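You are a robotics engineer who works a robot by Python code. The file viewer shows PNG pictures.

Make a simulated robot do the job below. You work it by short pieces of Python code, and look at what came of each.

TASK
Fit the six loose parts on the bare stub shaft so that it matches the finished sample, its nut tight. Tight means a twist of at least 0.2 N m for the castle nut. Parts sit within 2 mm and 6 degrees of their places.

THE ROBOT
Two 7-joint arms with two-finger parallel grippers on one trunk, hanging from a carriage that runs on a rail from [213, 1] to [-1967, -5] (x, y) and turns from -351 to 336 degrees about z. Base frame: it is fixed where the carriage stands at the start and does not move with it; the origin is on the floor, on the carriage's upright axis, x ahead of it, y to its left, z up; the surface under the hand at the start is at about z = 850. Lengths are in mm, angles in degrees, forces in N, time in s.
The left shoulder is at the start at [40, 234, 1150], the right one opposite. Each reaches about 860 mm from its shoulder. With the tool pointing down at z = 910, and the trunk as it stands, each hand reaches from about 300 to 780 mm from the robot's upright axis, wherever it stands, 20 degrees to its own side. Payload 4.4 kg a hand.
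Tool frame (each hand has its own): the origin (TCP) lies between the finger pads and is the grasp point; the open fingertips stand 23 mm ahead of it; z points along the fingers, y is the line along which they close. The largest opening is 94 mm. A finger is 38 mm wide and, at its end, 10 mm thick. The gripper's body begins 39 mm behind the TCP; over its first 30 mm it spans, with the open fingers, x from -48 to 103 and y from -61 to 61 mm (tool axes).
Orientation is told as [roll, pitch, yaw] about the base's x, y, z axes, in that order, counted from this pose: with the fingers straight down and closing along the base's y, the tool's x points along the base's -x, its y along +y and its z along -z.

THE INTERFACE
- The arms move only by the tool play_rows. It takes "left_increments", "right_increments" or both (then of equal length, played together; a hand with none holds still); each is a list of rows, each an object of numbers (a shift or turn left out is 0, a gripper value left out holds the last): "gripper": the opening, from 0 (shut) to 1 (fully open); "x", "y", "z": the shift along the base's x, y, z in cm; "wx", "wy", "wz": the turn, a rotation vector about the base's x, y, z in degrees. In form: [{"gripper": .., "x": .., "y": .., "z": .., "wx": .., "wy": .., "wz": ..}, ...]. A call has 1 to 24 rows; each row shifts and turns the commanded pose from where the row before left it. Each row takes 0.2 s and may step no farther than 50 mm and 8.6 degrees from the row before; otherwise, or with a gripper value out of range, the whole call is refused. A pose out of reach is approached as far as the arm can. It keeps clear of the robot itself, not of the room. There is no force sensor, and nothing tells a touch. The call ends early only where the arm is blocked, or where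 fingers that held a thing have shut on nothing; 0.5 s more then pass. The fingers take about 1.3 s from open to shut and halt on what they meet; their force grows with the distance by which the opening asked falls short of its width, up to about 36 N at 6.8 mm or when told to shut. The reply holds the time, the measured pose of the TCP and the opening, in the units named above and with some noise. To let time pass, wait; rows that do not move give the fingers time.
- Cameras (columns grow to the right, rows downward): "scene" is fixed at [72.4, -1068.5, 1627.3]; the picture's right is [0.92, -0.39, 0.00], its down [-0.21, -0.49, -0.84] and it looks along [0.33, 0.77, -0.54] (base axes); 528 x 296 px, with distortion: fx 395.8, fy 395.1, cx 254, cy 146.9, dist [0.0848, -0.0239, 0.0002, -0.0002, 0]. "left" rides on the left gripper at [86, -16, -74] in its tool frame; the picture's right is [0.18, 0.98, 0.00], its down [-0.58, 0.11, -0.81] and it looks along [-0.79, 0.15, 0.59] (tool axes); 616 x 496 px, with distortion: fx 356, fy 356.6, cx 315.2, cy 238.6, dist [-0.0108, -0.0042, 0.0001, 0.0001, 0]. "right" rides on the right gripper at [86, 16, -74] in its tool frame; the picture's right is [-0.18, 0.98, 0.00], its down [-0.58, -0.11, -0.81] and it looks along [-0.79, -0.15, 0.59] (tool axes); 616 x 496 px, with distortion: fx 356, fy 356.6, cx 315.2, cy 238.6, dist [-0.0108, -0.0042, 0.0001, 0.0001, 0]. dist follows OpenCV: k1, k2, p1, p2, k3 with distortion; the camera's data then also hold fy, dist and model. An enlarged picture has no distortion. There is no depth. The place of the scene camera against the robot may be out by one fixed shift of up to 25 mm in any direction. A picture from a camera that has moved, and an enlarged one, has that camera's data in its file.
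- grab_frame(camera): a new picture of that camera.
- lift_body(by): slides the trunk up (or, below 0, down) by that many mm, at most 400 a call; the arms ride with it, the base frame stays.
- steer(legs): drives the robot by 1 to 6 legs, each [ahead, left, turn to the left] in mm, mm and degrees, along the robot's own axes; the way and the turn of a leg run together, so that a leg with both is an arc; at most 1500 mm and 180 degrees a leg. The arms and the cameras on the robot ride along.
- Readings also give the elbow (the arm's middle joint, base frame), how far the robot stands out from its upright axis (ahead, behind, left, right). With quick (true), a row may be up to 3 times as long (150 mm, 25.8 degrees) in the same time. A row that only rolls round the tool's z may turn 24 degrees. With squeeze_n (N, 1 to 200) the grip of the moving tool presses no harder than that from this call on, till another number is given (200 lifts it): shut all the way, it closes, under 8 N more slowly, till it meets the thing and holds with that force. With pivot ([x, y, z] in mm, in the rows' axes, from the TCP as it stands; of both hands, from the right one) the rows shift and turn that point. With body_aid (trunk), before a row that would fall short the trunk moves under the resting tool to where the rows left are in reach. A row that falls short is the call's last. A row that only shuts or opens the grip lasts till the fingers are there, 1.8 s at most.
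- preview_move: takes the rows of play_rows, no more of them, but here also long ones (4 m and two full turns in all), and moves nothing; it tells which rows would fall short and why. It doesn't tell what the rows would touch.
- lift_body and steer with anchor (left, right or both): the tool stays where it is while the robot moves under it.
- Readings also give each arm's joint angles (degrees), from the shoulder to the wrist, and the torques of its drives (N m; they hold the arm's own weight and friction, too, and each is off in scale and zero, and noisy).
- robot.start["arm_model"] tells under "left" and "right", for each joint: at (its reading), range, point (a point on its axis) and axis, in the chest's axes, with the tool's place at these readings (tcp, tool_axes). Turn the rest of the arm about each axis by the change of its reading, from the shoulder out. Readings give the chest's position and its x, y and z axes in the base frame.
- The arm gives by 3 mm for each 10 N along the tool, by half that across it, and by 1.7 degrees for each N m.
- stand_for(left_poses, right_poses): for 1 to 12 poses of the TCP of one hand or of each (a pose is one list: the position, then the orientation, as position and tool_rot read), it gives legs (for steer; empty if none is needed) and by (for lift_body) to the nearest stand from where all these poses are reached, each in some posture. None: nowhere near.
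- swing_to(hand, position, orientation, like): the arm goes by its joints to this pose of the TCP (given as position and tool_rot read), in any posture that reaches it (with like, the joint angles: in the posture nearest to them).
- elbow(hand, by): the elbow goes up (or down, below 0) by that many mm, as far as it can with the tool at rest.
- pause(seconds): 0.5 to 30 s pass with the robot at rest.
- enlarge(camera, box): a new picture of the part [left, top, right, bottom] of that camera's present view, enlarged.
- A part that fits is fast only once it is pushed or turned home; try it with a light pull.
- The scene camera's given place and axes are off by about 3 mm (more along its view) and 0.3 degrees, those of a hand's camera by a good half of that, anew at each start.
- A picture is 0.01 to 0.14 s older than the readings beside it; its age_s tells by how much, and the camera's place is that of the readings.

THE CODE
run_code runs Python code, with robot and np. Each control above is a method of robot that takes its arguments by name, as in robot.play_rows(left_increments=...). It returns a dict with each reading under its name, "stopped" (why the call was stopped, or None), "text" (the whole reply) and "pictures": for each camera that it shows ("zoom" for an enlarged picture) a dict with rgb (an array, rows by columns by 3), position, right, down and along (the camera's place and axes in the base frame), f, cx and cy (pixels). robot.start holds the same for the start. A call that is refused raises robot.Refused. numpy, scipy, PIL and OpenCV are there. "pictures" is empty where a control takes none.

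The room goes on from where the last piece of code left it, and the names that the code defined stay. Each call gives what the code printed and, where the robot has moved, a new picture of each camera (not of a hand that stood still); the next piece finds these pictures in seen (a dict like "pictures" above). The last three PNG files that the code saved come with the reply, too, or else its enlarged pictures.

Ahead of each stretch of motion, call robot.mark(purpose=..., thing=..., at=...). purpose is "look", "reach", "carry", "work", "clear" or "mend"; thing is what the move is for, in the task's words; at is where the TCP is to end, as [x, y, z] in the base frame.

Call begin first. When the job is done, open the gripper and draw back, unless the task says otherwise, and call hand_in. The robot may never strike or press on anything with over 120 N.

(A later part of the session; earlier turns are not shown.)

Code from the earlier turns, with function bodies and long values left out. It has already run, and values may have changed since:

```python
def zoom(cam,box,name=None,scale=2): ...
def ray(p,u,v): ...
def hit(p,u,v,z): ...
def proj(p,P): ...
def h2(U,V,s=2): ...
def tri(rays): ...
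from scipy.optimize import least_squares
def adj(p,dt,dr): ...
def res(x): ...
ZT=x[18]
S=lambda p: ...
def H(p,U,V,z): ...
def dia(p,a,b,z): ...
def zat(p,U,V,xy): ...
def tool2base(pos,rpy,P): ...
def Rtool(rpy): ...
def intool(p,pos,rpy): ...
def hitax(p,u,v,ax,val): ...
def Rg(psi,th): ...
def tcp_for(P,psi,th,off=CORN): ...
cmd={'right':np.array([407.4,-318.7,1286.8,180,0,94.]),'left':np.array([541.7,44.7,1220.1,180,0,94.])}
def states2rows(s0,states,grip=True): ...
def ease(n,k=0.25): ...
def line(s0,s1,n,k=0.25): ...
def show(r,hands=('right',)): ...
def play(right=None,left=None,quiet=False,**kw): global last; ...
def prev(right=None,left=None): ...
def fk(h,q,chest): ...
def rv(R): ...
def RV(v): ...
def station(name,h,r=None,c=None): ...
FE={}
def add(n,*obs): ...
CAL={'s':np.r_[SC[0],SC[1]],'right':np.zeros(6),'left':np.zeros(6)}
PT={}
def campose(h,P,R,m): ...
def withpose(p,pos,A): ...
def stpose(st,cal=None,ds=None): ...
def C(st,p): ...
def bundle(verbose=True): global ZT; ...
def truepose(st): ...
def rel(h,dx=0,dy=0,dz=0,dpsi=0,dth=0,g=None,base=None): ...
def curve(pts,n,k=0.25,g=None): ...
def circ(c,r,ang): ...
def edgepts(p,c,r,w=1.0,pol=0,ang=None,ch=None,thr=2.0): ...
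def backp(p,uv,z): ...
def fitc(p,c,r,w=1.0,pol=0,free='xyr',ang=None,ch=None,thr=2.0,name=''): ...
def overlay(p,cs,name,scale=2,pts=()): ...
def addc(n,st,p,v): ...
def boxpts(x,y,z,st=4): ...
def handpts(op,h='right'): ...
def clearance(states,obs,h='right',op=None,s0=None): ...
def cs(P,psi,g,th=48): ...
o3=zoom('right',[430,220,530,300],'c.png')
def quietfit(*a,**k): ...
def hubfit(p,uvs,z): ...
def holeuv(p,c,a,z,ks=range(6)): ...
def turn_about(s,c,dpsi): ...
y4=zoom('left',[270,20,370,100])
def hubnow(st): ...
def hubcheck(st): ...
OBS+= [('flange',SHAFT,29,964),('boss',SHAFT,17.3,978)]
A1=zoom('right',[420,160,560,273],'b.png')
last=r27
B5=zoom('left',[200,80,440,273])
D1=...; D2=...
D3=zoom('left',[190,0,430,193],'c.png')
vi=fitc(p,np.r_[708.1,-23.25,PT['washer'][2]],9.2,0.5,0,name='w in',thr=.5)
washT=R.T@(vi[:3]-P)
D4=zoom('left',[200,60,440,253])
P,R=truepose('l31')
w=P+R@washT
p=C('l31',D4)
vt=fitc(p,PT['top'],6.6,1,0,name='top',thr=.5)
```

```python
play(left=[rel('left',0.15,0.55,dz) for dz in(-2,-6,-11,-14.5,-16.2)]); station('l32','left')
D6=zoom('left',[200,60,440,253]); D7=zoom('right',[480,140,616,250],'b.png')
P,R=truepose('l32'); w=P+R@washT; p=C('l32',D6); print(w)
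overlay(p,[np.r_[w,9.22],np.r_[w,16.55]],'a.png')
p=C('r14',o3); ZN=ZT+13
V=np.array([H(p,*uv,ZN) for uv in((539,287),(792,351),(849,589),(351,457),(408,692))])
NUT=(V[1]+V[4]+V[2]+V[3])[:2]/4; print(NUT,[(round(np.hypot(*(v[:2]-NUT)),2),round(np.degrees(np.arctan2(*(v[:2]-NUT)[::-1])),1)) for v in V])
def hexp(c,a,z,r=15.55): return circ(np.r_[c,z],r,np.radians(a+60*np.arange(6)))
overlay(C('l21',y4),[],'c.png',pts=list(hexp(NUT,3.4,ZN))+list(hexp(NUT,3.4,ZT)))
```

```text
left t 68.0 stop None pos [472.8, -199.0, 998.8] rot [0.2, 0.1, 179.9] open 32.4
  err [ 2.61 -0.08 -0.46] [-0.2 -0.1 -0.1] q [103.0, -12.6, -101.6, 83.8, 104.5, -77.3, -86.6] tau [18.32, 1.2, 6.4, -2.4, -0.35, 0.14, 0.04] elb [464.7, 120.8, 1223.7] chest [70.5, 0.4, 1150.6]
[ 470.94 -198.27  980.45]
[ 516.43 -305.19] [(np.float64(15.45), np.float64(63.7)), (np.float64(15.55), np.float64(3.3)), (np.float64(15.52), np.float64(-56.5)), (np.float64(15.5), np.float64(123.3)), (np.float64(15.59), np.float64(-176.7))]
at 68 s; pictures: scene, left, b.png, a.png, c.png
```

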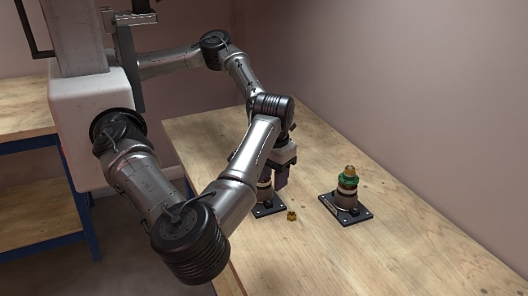

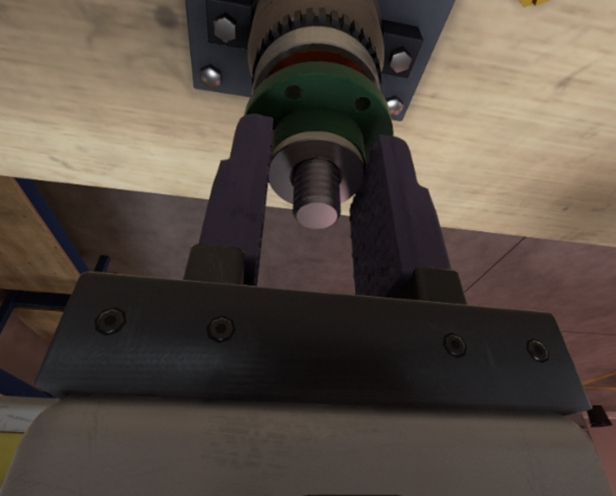

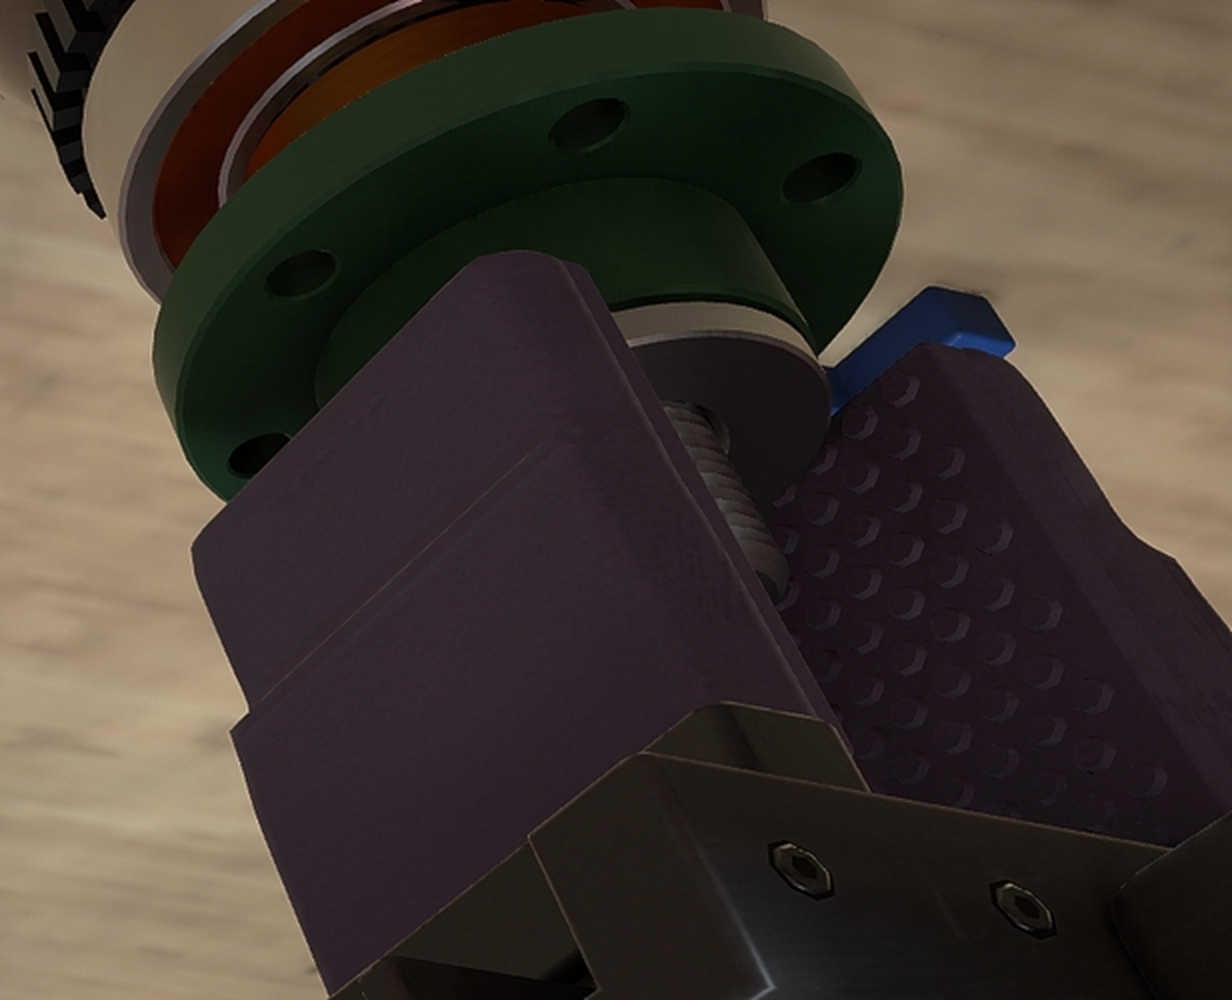

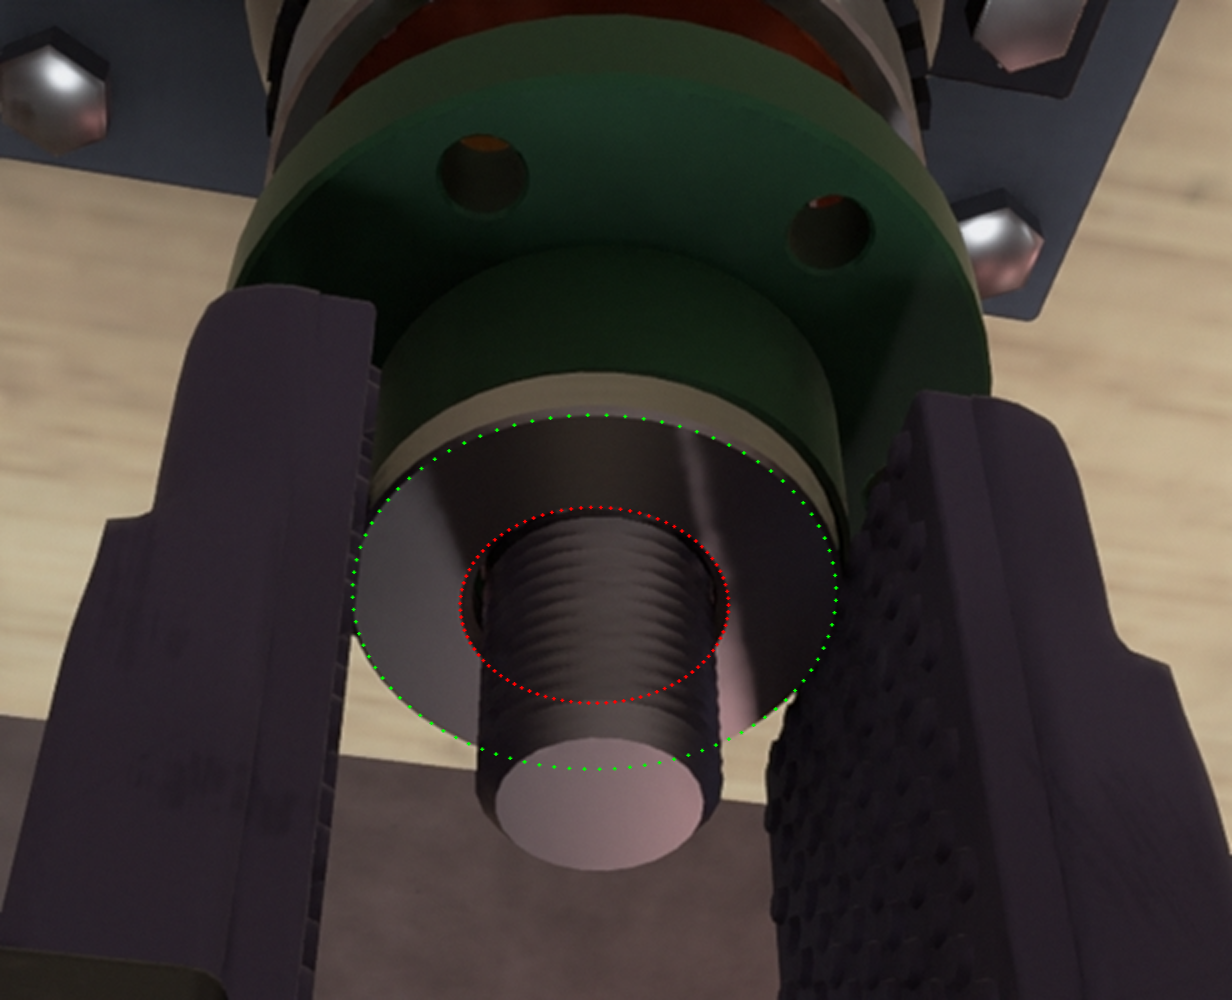

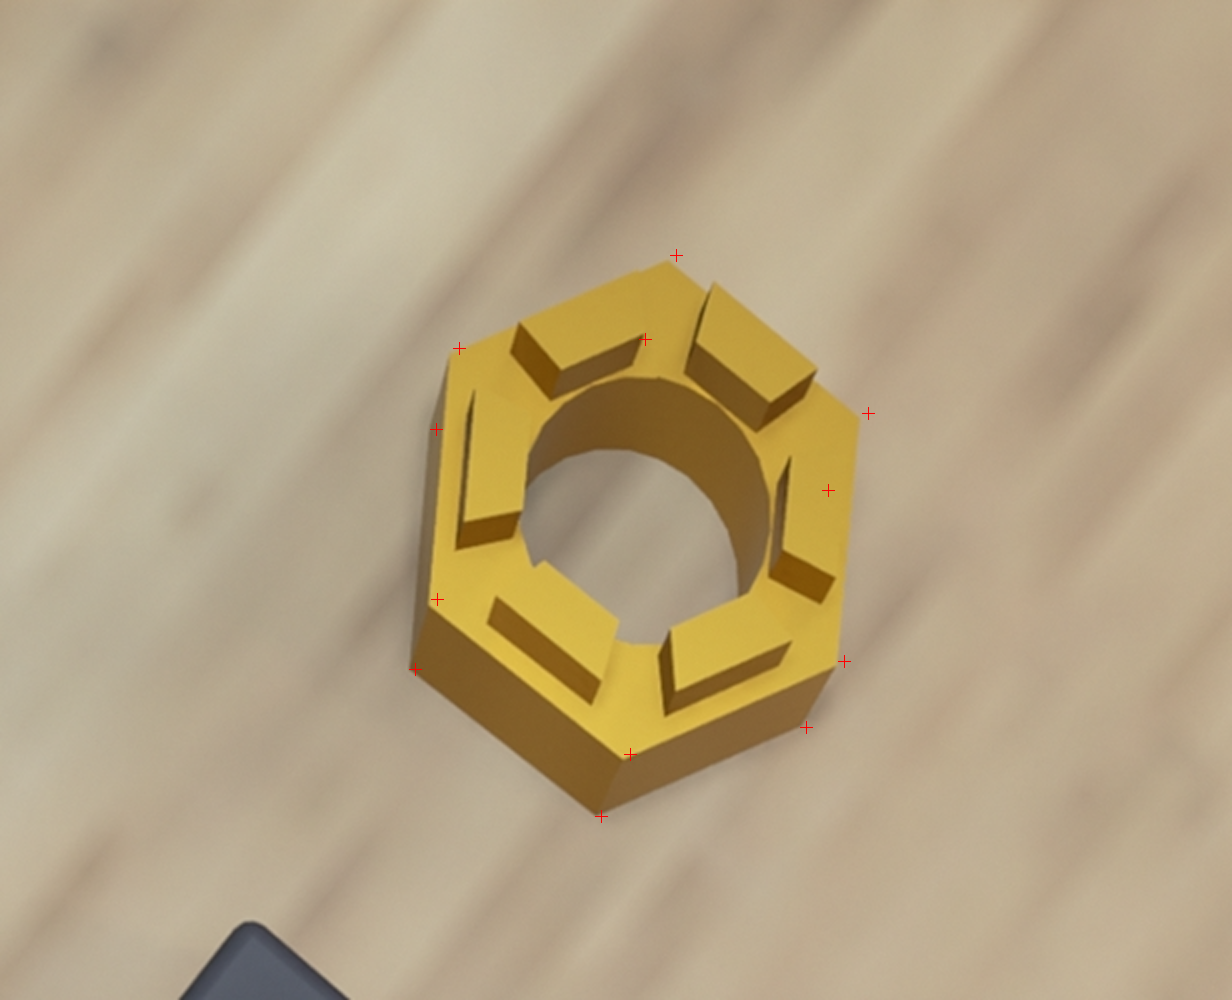

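```python
NUT=NUT+[0.3,0.3]
sO=rel('left',g=46)
LW=np.array([500,15,1050,71.5,-20,46.])
pl=curve([sO,rel('left',0,0,50,g=46),[480,-120,1060,25,-7,46],LW],14,0.25)
pr=curve([cmd['right'],[505,-320,985,186,0,40],[*NUT,900,183.4,0,40]],14,0.3)
cl=clearance([sO]+pl,OBS,'left'); cr=clearance(pr+[np.r_[NUT,875.5,183.4,0,40]],OBS); print(cl,cr)
t=prev(left=pl,right=pr)['text']
assert 'every row' in t and min(cl)[0]>3 and min(cr)[0]>2
robot.mark(purpose='clear',thing='washer',at=list(map(float,LW[:3])))
play(left=[sO],quiet=True); print(last['left_opening'])
robot.mark(purpose='reach',thing='castle nut',at=[float(NUT[0]),float(NUT[1]),875.5])
r33=play(left=pl,right=pr); station('l33','left'); station('r33','right')
E1=zoom('right',[210,50,450,243]); E2=zoom('left',[230,80,430,241],'b.png')
overlay(C('r33',E1),[],'a.png',pts=list(hexp(NUT,3.4,ZT+12))+list(hexp(NUT,3.4,ZT)))
```

```text
[(5.0, 'boss'), (5.2, 'boss'), (10.9, 'thr'), (13.4, 'thr'), (27.3, 'thr'), (34.0, 'thr'), (41.4, 'thr'), (54.5, 'thr'), (71.1, 'thr'), (89.8, 'thr'), (109.3, 'flange'), (126.4, 'flange'), (144.3, 'flange'), (159.6, 'flange'), (169.5, 'flange')] [(179.1, 'thr'), (169.0, 'flange'), (154.2, 'flange'), (135.3, 'flange'), (117.2, 'flange'), (100.8, 'flange'), (87.1, 'flange'), (77.3, 'flange'), (67.2, 'flange'), (53.5, 'flange'), (36.8, 'clamp'), (24.3, 'clamp'), (15.9, 'plate'), (9.7, 'plate'), (3.6, 'plate')]
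every row is in reach
46.4
right t 72.1 stop None pos [518.4, -303.8, 898.0] rot [0.0, 0.2, 3.3] open 39.9
  err [ 1.67  1.09 -2.  ] [-0.01  0.2  -0.1 ] q [96.8, 59.9, -114.1, 116.5, -95.0, 72.3, -126.7] tau [10.4, -0.97, 12.07, -0.41, 0.15, -0.07, 0.01] elb [322.0, -543.7, 1161.4] chest [70.5, 0.4, 1150.3]
left t 72.1 stop None pos [501.6, 16.4, 1049.8] rot [0.2, -19.7, -108.6] open 46.4
  err [ 1.6  1.4 -0.2] [ 0.22 -0.27 -0.03] q [108.6, 27.7, -103.7, 112.3, 113.4, -62.0, -30.6] tau [19.95, -1.18, 7.29, -1.91, 0.07, 0.21, 0.08] elb [439.0, 382.5, 1252.3] chest [70.5, 0.4, 1150.3]
at 72 s; pictures: scene, right, left, b.png, a.png
```

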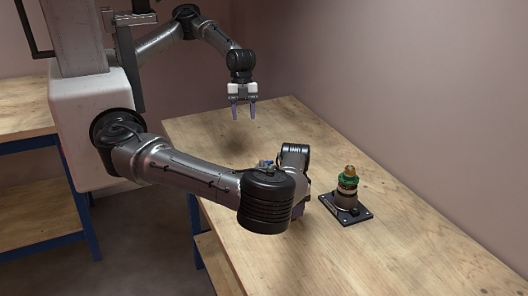

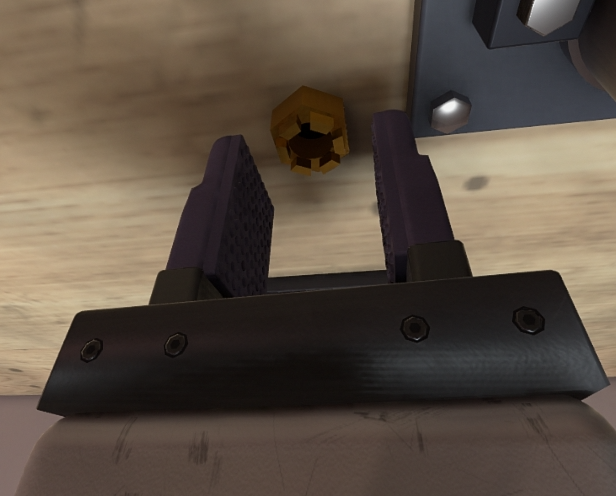

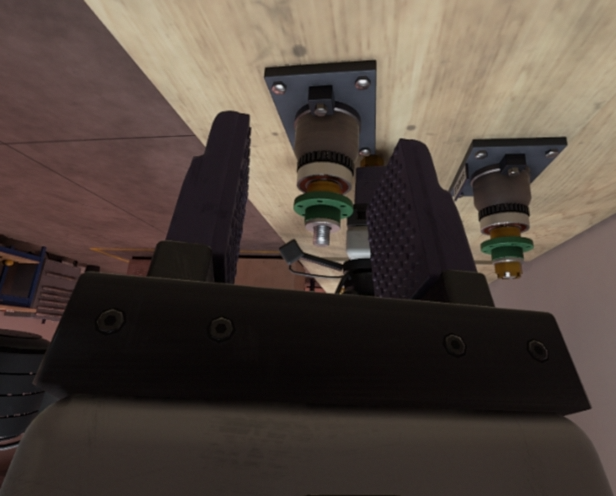

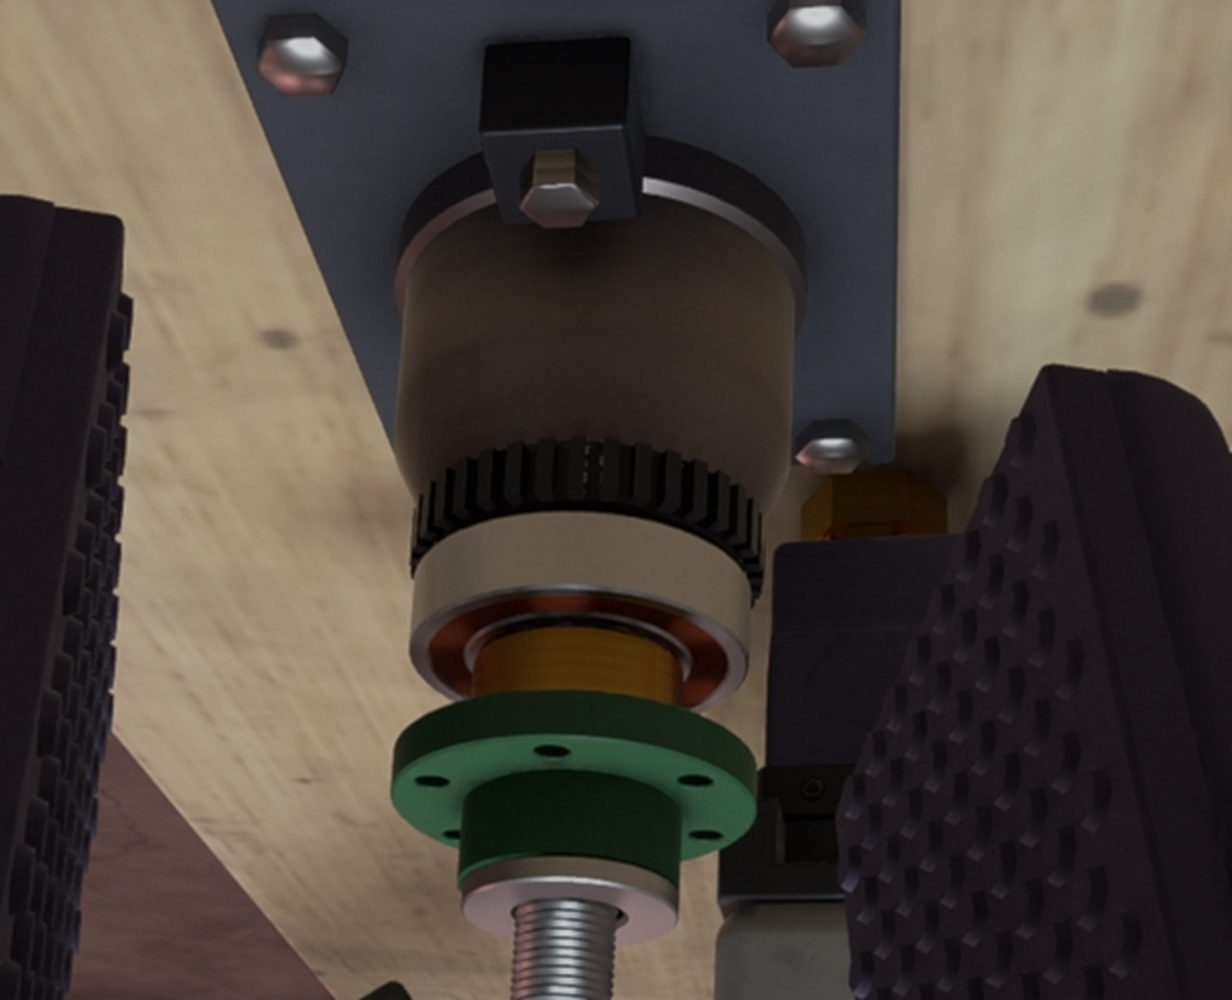

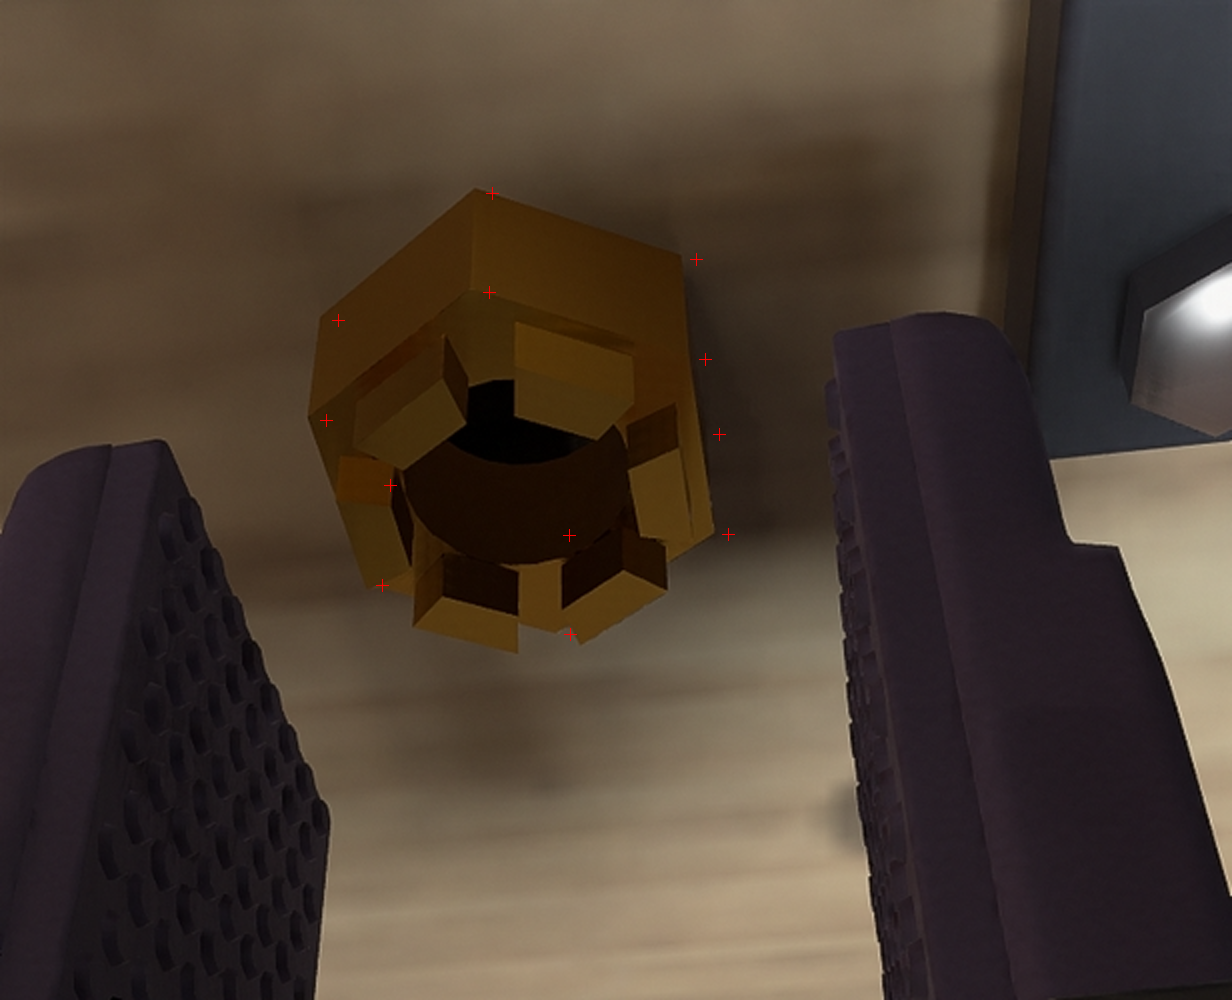

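```python
E3=zoom('right',[380,0,616,200],'a.png'); E4=zoom('left',[275,175,375,256],'b.png'); E5=zoom('left',[455,205,555,286],'c.png')
add('n63t',('r14',o3,539,287),('l21',y4,428,604),('r33',E1,713,533))
add('n183b',('r14',o3,358,651),('l21',y4,801,727),('r33',E1,476,188))
add('n183t',('r14',o3,408,692),('l21',y4,837,665),('r33',E1,472,288))
add('n123b',('r14',o3,304,431),('l21',y4,597,816),('r33',E1,681,255))
add('n303t',('r14',o3,849,589),('l21',y4,667,261),('r33',E1,365,585))
add('n243t',('l21',y4,860,418),('r33',E1,308,417))
add('c2',('l33',E2,560,205)); add('bC',('l33',E2,302,65)); add('bB',('l33',E2,832,455)); add('K3',('l33',E2,1114,299)); add('K6',('l33',E2,278,339))
add('H90',('l33',E2,551,750)); add('H150',('l33',E2,430,781)); add('H330',('l33',E2,705,835))
bundle(False); SHAFT=(PT['top'][:2]+PT['s40'][:2])/2; ZTOP=PT['top'][2]
for n in('n63t','n243t','n183t','n183b','n123b','n303t','top'): print(n,PT[n])
NUT3=(PT['n63t']+PT['n183t']+PT['n303t'])/3
P,R=truepose('r33'); print(NUT3,P,P-cmd['right'][:3],rv(R@Rg(183.4,0).T),R.T@(NUT3-P))
pt=withpose(E1,*campose('right',np.zeros(3),np.eye(3),CAL['right']))
print([hitax(pt,*h2(*uv),2,22.5) for uv in((834,333),(164,440),(329,810))])
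```

```text
cost 37.15324729804651 n 207 ZT 850.8737579474146 0.5238130805952862
{'s': array([ 8.64, 10.7 ,  5.78,  0.72,  0.12, -0.07]), 'right': array([-0.71, -0.55,  2.15,  0.07, -0.07,  0.08]), 'left': array([ 0.1 , -0.62,  1.67, -0.02, -0.12, -0.02])}
sd [1.8  1.69 1.83 0.08 0.09 0.07 0.44 0.26 0.5  0.07 0.07 0.07 0.53 0.41
 0.57 0.07 0.08 0.09]
n63t [ 523.59 -291.57  862.76]
n243t [ 509.63 -319.48  862.7 ]
n183t [ 501.01 -306.41  862.77]
n183b [ 501.06 -306.37  850.61]
n123b [ 507.95 -292.54  850.82]
n303t [ 525.24 -318.48  862.79]
top [ 470.5  -199.21  997.66]
[ 516.61 -305.49  862.77] [ 517.94 -303.29  898.55] [ 1.21  1.6  -1.45] [ 0.02  0.13 -0.03] [ 1.37 -2.13 35.77]
[array([18.59, 20.53, 22.5 ]), array([ 18.61, -21.21,  22.5 ]), array([-17.1 , -20.74,  22.5 ])]
at 72 s; pictures: a.png, b.png, c.png
```

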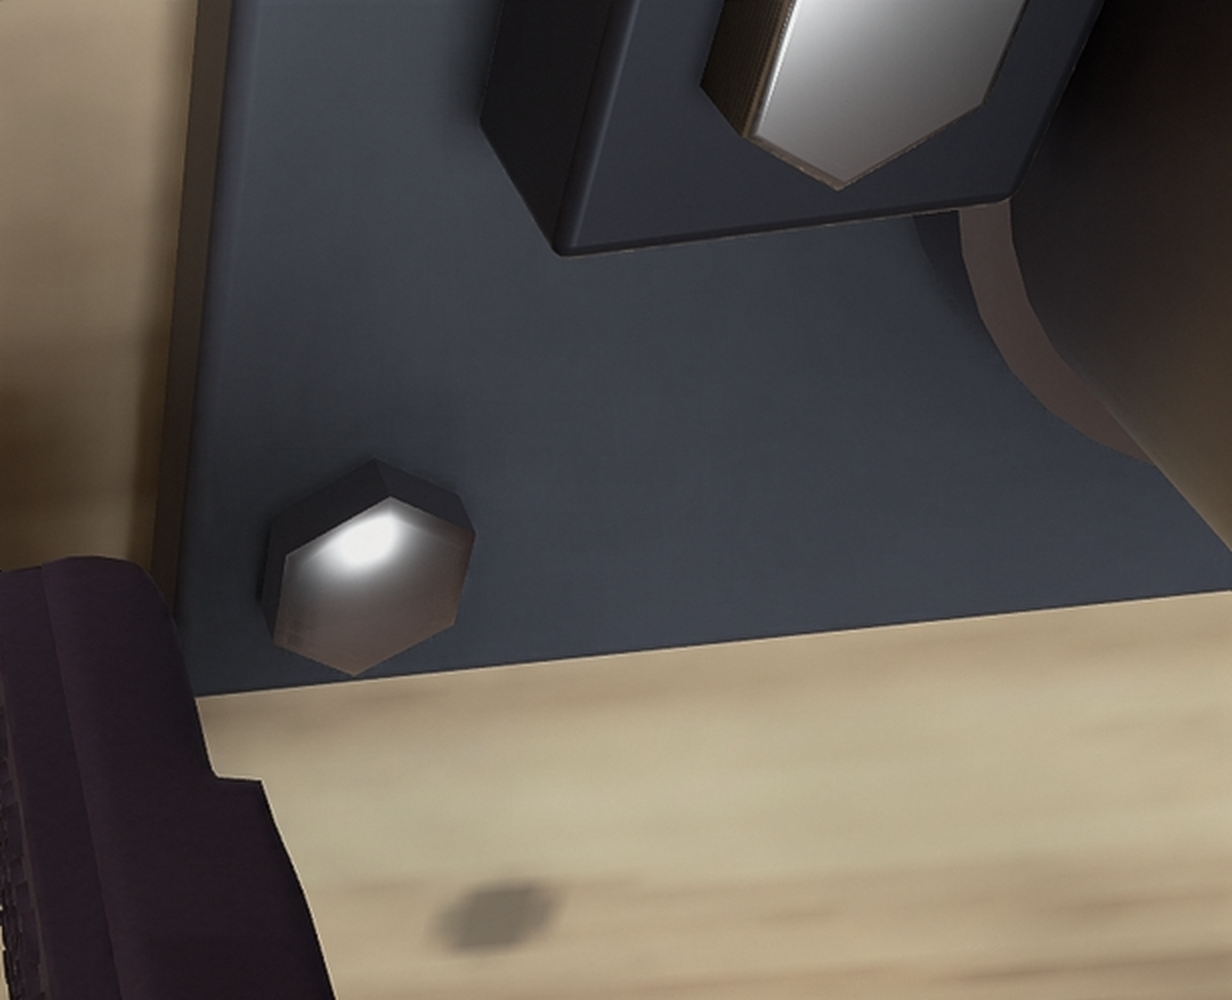

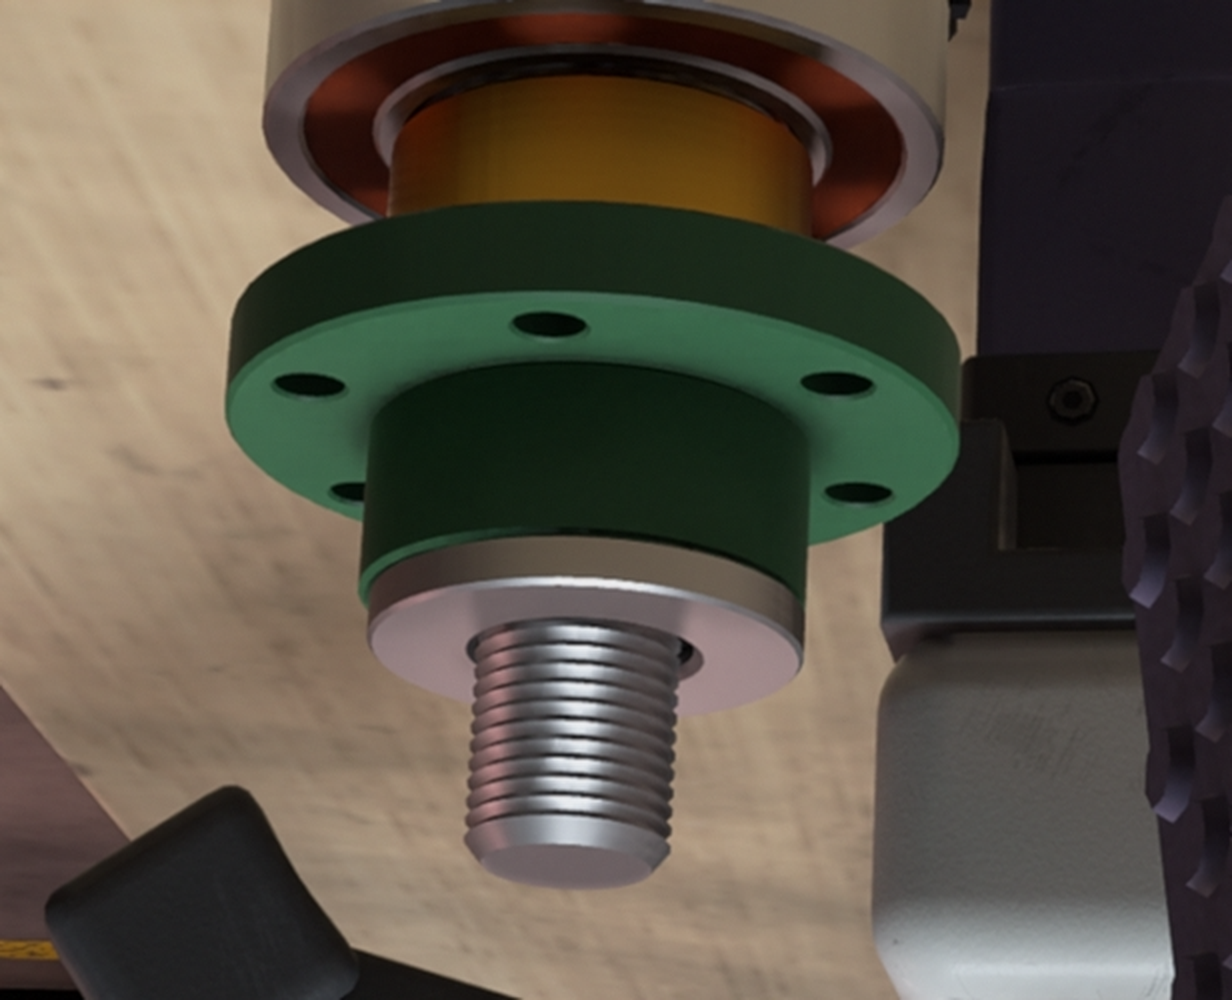

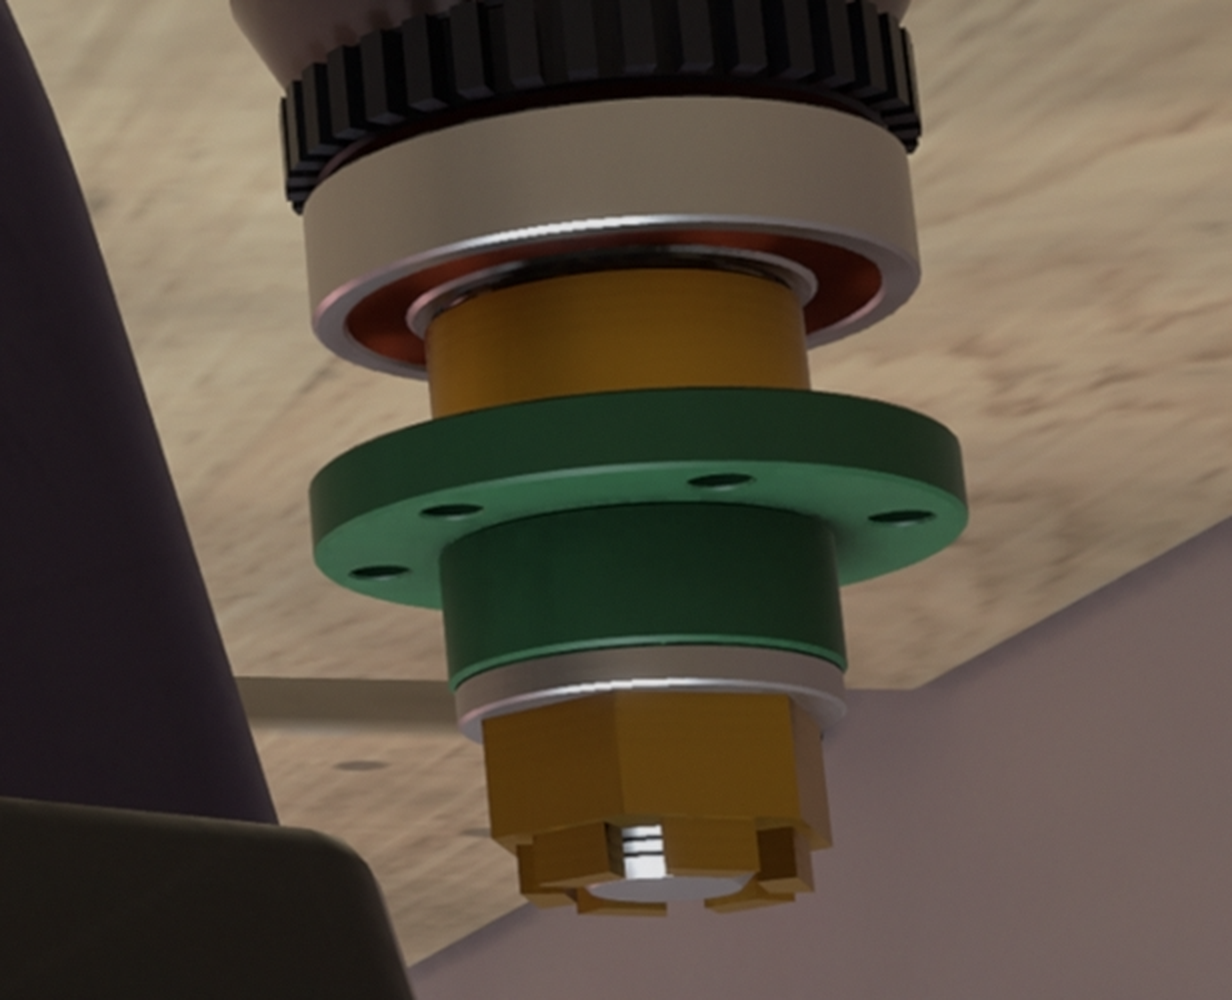

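```python
add('bB',('r33',E3,370,592)); add('K3',('r33',E3,492,919)); add('samtop',('l33',E5,670,885)) if False else None
play(right=line(cmd['right'],rel('right',-1.1,-1.9,-22.6),4,0.4)); station('r34','right')
F1=zoom('right',[240,110,400,239])
overlay(C('r34',F1),[],'a.png',pts=list(hexp(NUT3[:2],3.4,NUT3[2]))+list(hexp(NUT3[:2],3.4,NUT3[2]-12)))
F2=zoom('left',[330,125,430,206],'b.png')
```

```text
right t 73.2 stop None pos [516.7, -306.5, 875.9] rot [0.0, 0.2, 3.3] open 39.9
  err [ 1.07  0.29 -1.5 ] [-0.01  0.2  -0.1 ] q [94.3, 59.7, -114.8, 115.5, -97.2, 70.2, -126.7] tau [10.05, -0.17, 11.49, -0.39, 0.11, -0.09, 0.02] elb [324.5, -541.4, 1155.4] chest [70.5, 0.5, 1150.3]
at 73 s; pictures: scene, right, a.png, b.png
```

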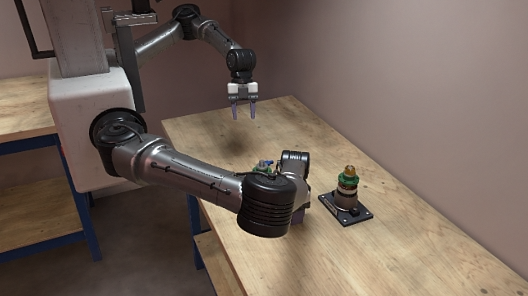

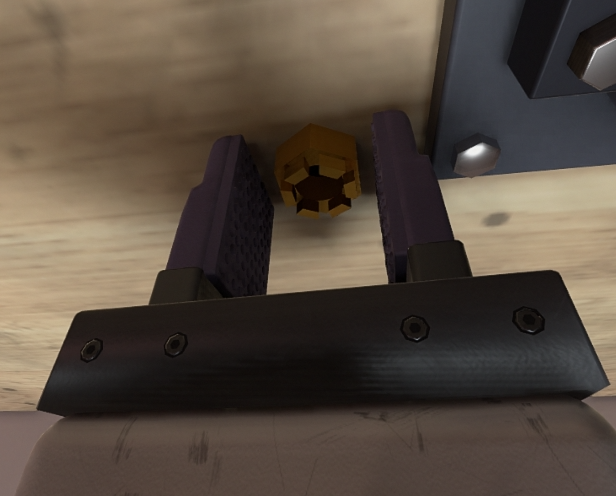

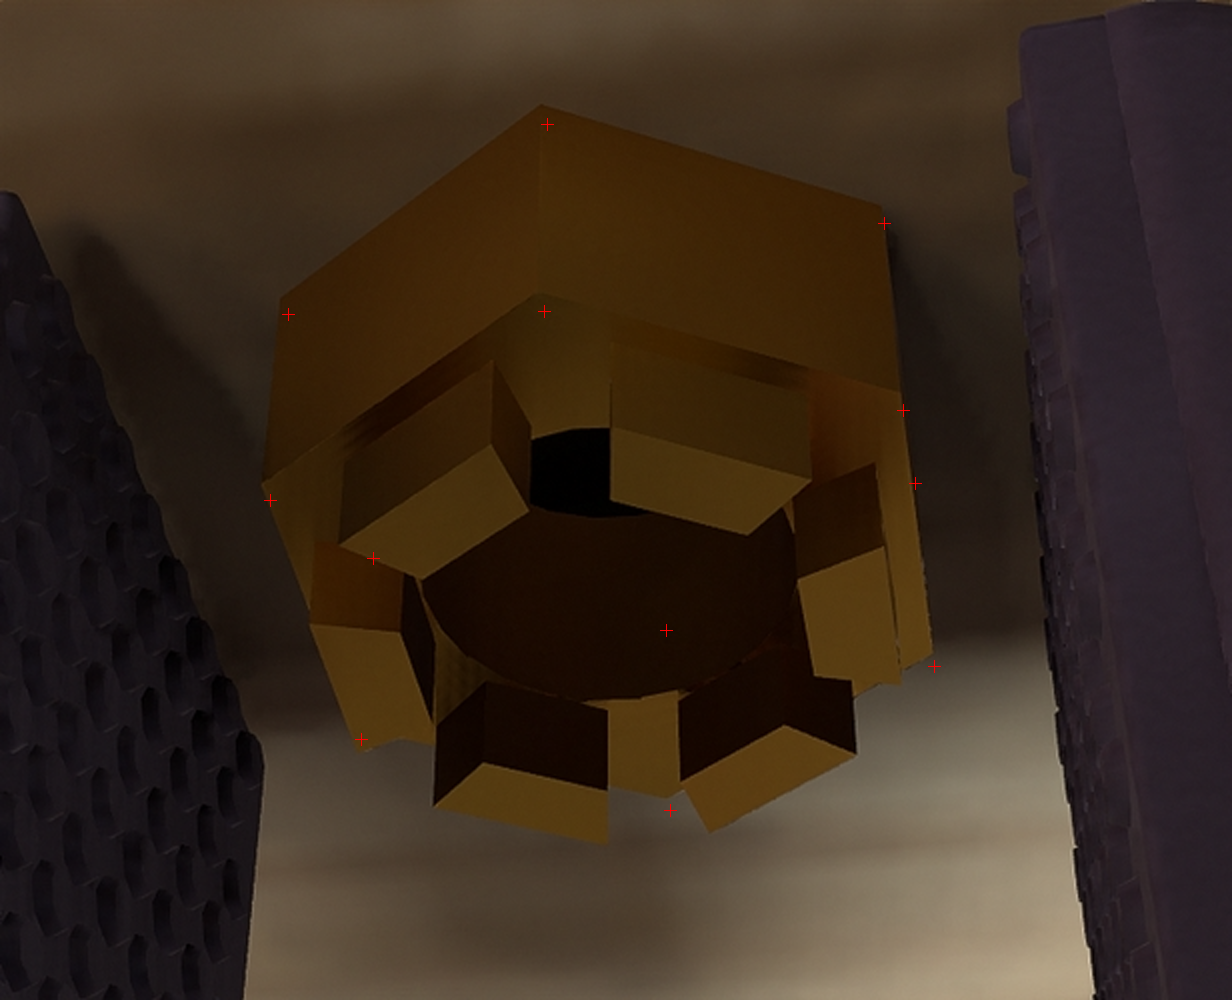

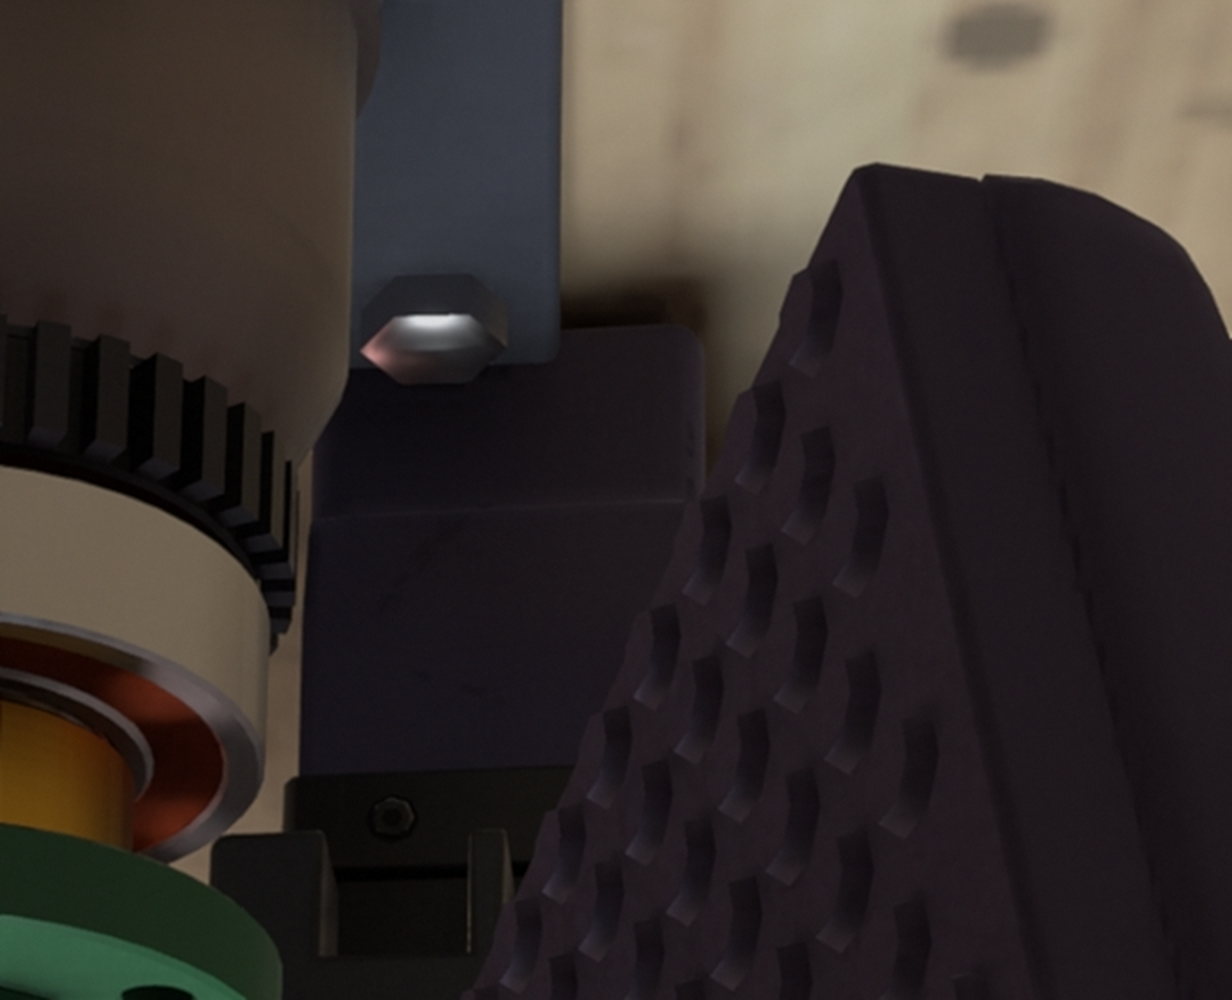

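```python
def nutpnp(z,obs):
    pt=withpose(z,*campose('right',np.zeros(3),np.eye(3),CAL['right']))
    def f(x):
        r=[]
        for k,top,U,V in obs:
            a=np.radians(x[3]+60*k); r.append(proj(pt,[x[0]+15.588*np.cos(a),x[1]+15.588*np.sin(a),x[2]-12*top])[0]-h2(U,V))
        return np.concatenate(r)
    s=least_squares(f,[0,0,25,0]); print('nut bottom centre in tool, angle',s.x,'rms',np.sqrt((s.fun**2).mean())); return s.x
nutpnp(F1,[(0,0,541,104),(0,1,539,293),(1,0,881,207),(1,1,900,393),(-1,0,281,298),(-1,1,262,485),(2,1,932,653),(3,1,667,798)])
nutpnp(E1,[(0,0,476,188),(0,1,472,288),(1,0,681,255),(-1,0,320,317),(-1,1,308,417),(2,1,713,533)])
for n,uv in(('n183b',(541,104)),('n183t',(539,293)),('n123b',(881,207)),('n243t',(262,485)),('n63t',(932,653))): add(n,('r34',F1,*uv))
bundle(False)
NUT3=(PT['n63t']+PT['n183t']+PT['n303t'])/3
P,R=truepose('r34'); print(NUT3,P,P-cmd['right'][:3],rv(R@Rg(183.4,0).T),R.T@(NUT3-P))
pl_=C('l33',F2)
for uv in((312,520),(708,470)): print(R.T@(hitax(pl_,*h2(*uv),1,P[1]+32)-P))
```

```text
nut bottom centre in tool, angle [ 0.74  0.77 25.85 -0.09] rms 0.25122474137710277
nut bottom centre in tool, angle [ 1.58 -2.12 47.53  0.09] rms 0.23907329495124793
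cost 39.26108626330573 n 221 ZT 850.710512569776 0.4782829289052302
{'s': array([ 8.85, 10.83,  5.99,  0.71,  0.14, -0.07]), 'right': array([-0.77, -0.58,  2.15,  0.06, -0.07,  0.07]), 'left': array([ 0.06, -0.59,  1.72, -0.02, -0.11, -0.02])}
sd [1.79 1.66 1.79 0.07 0.09 0.07 0.4  0.25 0.48 0.07 0.07 0.07 0.52 0.4
 0.56 0.07 0.08 0.09]
[ 516.56 -305.58  862.54] [ 516.95 -306.28  876.7 ] [ 1.32  0.5  -0.7 ] [ 0.    0.12 -0.1 ] [ 0.33  0.72 14.16]
[18.49 33.12  0.45]
[-20.34  30.88   5.04]
at 73 s; pictures: none, as the robot has not moved
```

```python
SHAFT=(PT['top'][:2]+PT['s40'][:2])/2; ZTOP=PT['top'][2]; print(PT['top'])
sA=rel('right',-0.4,0.9,0)
play(right=[sA,rel('right',g=0,base=sA)]); station('r35','right')
F3=zoom('right',[240,110,400,239],'c.png')
assert 24<last['right_opening']<28.5
s0=cmd['right'].copy(); d=SHAFT-NUT3[:2]
sT=rel('right',d[0],d[1],ZTOP+4-ZT,dpsi=220-183.4)
path=curve([s0,rel('right',0,0,160,dpsi=10),rel('right',-d[0]*.2,-d[1]*.2,16,dpsi=-5,base=sT),sT],12)
robot.mark(purpose='carry',thing='castle nut onto the thread',at=list(map(float,sT[:3]-[0,0,5])))
cl=clearance(path,OBS,op=27); print(cl); print(np.array(path)[-6:,:3]-sT[:3]); t=prev(right=path)['text']
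if 'every row' in t and min(cl)[0]>4:
    r36=play(right=path); station('r36','right')
    G1=zoom('right',[200,20,480,245],'a.png'); G2=zoom('left',[275,195,375,276],'b.png')
```

```text
[ 470.48 -199.23  997.63]
right t 74.1 stop None pos [515.7, -303.6, 876.3] rot [0.0, 0.2, 3.3] open 26.3
  err [ 0.47  2.29 -1.1 ] [-0.01  0.2  -0.1 ] q [94.4, 59.7, -114.7, 115.7, -97.2, 70.3, -126.5] tau [10.19, -1.53, 11.67, -0.35, 0.13, -0.08, 0.06] elb [324.5, -541.4, 1155.4] chest [70.5, 0.5, 1150.3]
[(10.5, 'plate'), (10.5, 'plate'), (25.8, 'plate'), (35.1, 'flange'), (49.8, 'flange'), (49.7, 'flange'), (52.3, 'flange'), (36.4, 'thr'), (20.9, 'thr'), (15.6, 'thr'), (10.2, 'thr'), (7.9, 'thr')]
[[ 33.67 -77.69   6.24]
 [ 25.52 -58.9   12.88]
 [ 16.77 -38.69  12.76]
 [  8.16 -18.83   9.23]
 [  2.6   -5.99   3.89]
 [  0.     0.     0.  ]]
every row is in reach
right t 76.9 stop None pos [472.8, -197.8, 1027.1] rot [-0.2, -0.1, 40.0] open 26.2
  err [ 3.64  1.77 -1.22] [-0.09 -0.21 -0.  ] q [108.2, 50.3, -104.3, 128.2, -81.2, 83.0, -144.1] tau [10.58, -2.82, 12.04, -1.55, 0.2, -0.03, 0.09] elb [361.1, -502.4, 1224.0] chest [70.5, 0.5, 1150.5]
at 77 s; pictures: scene, right, c.png, a.png, b.png
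```

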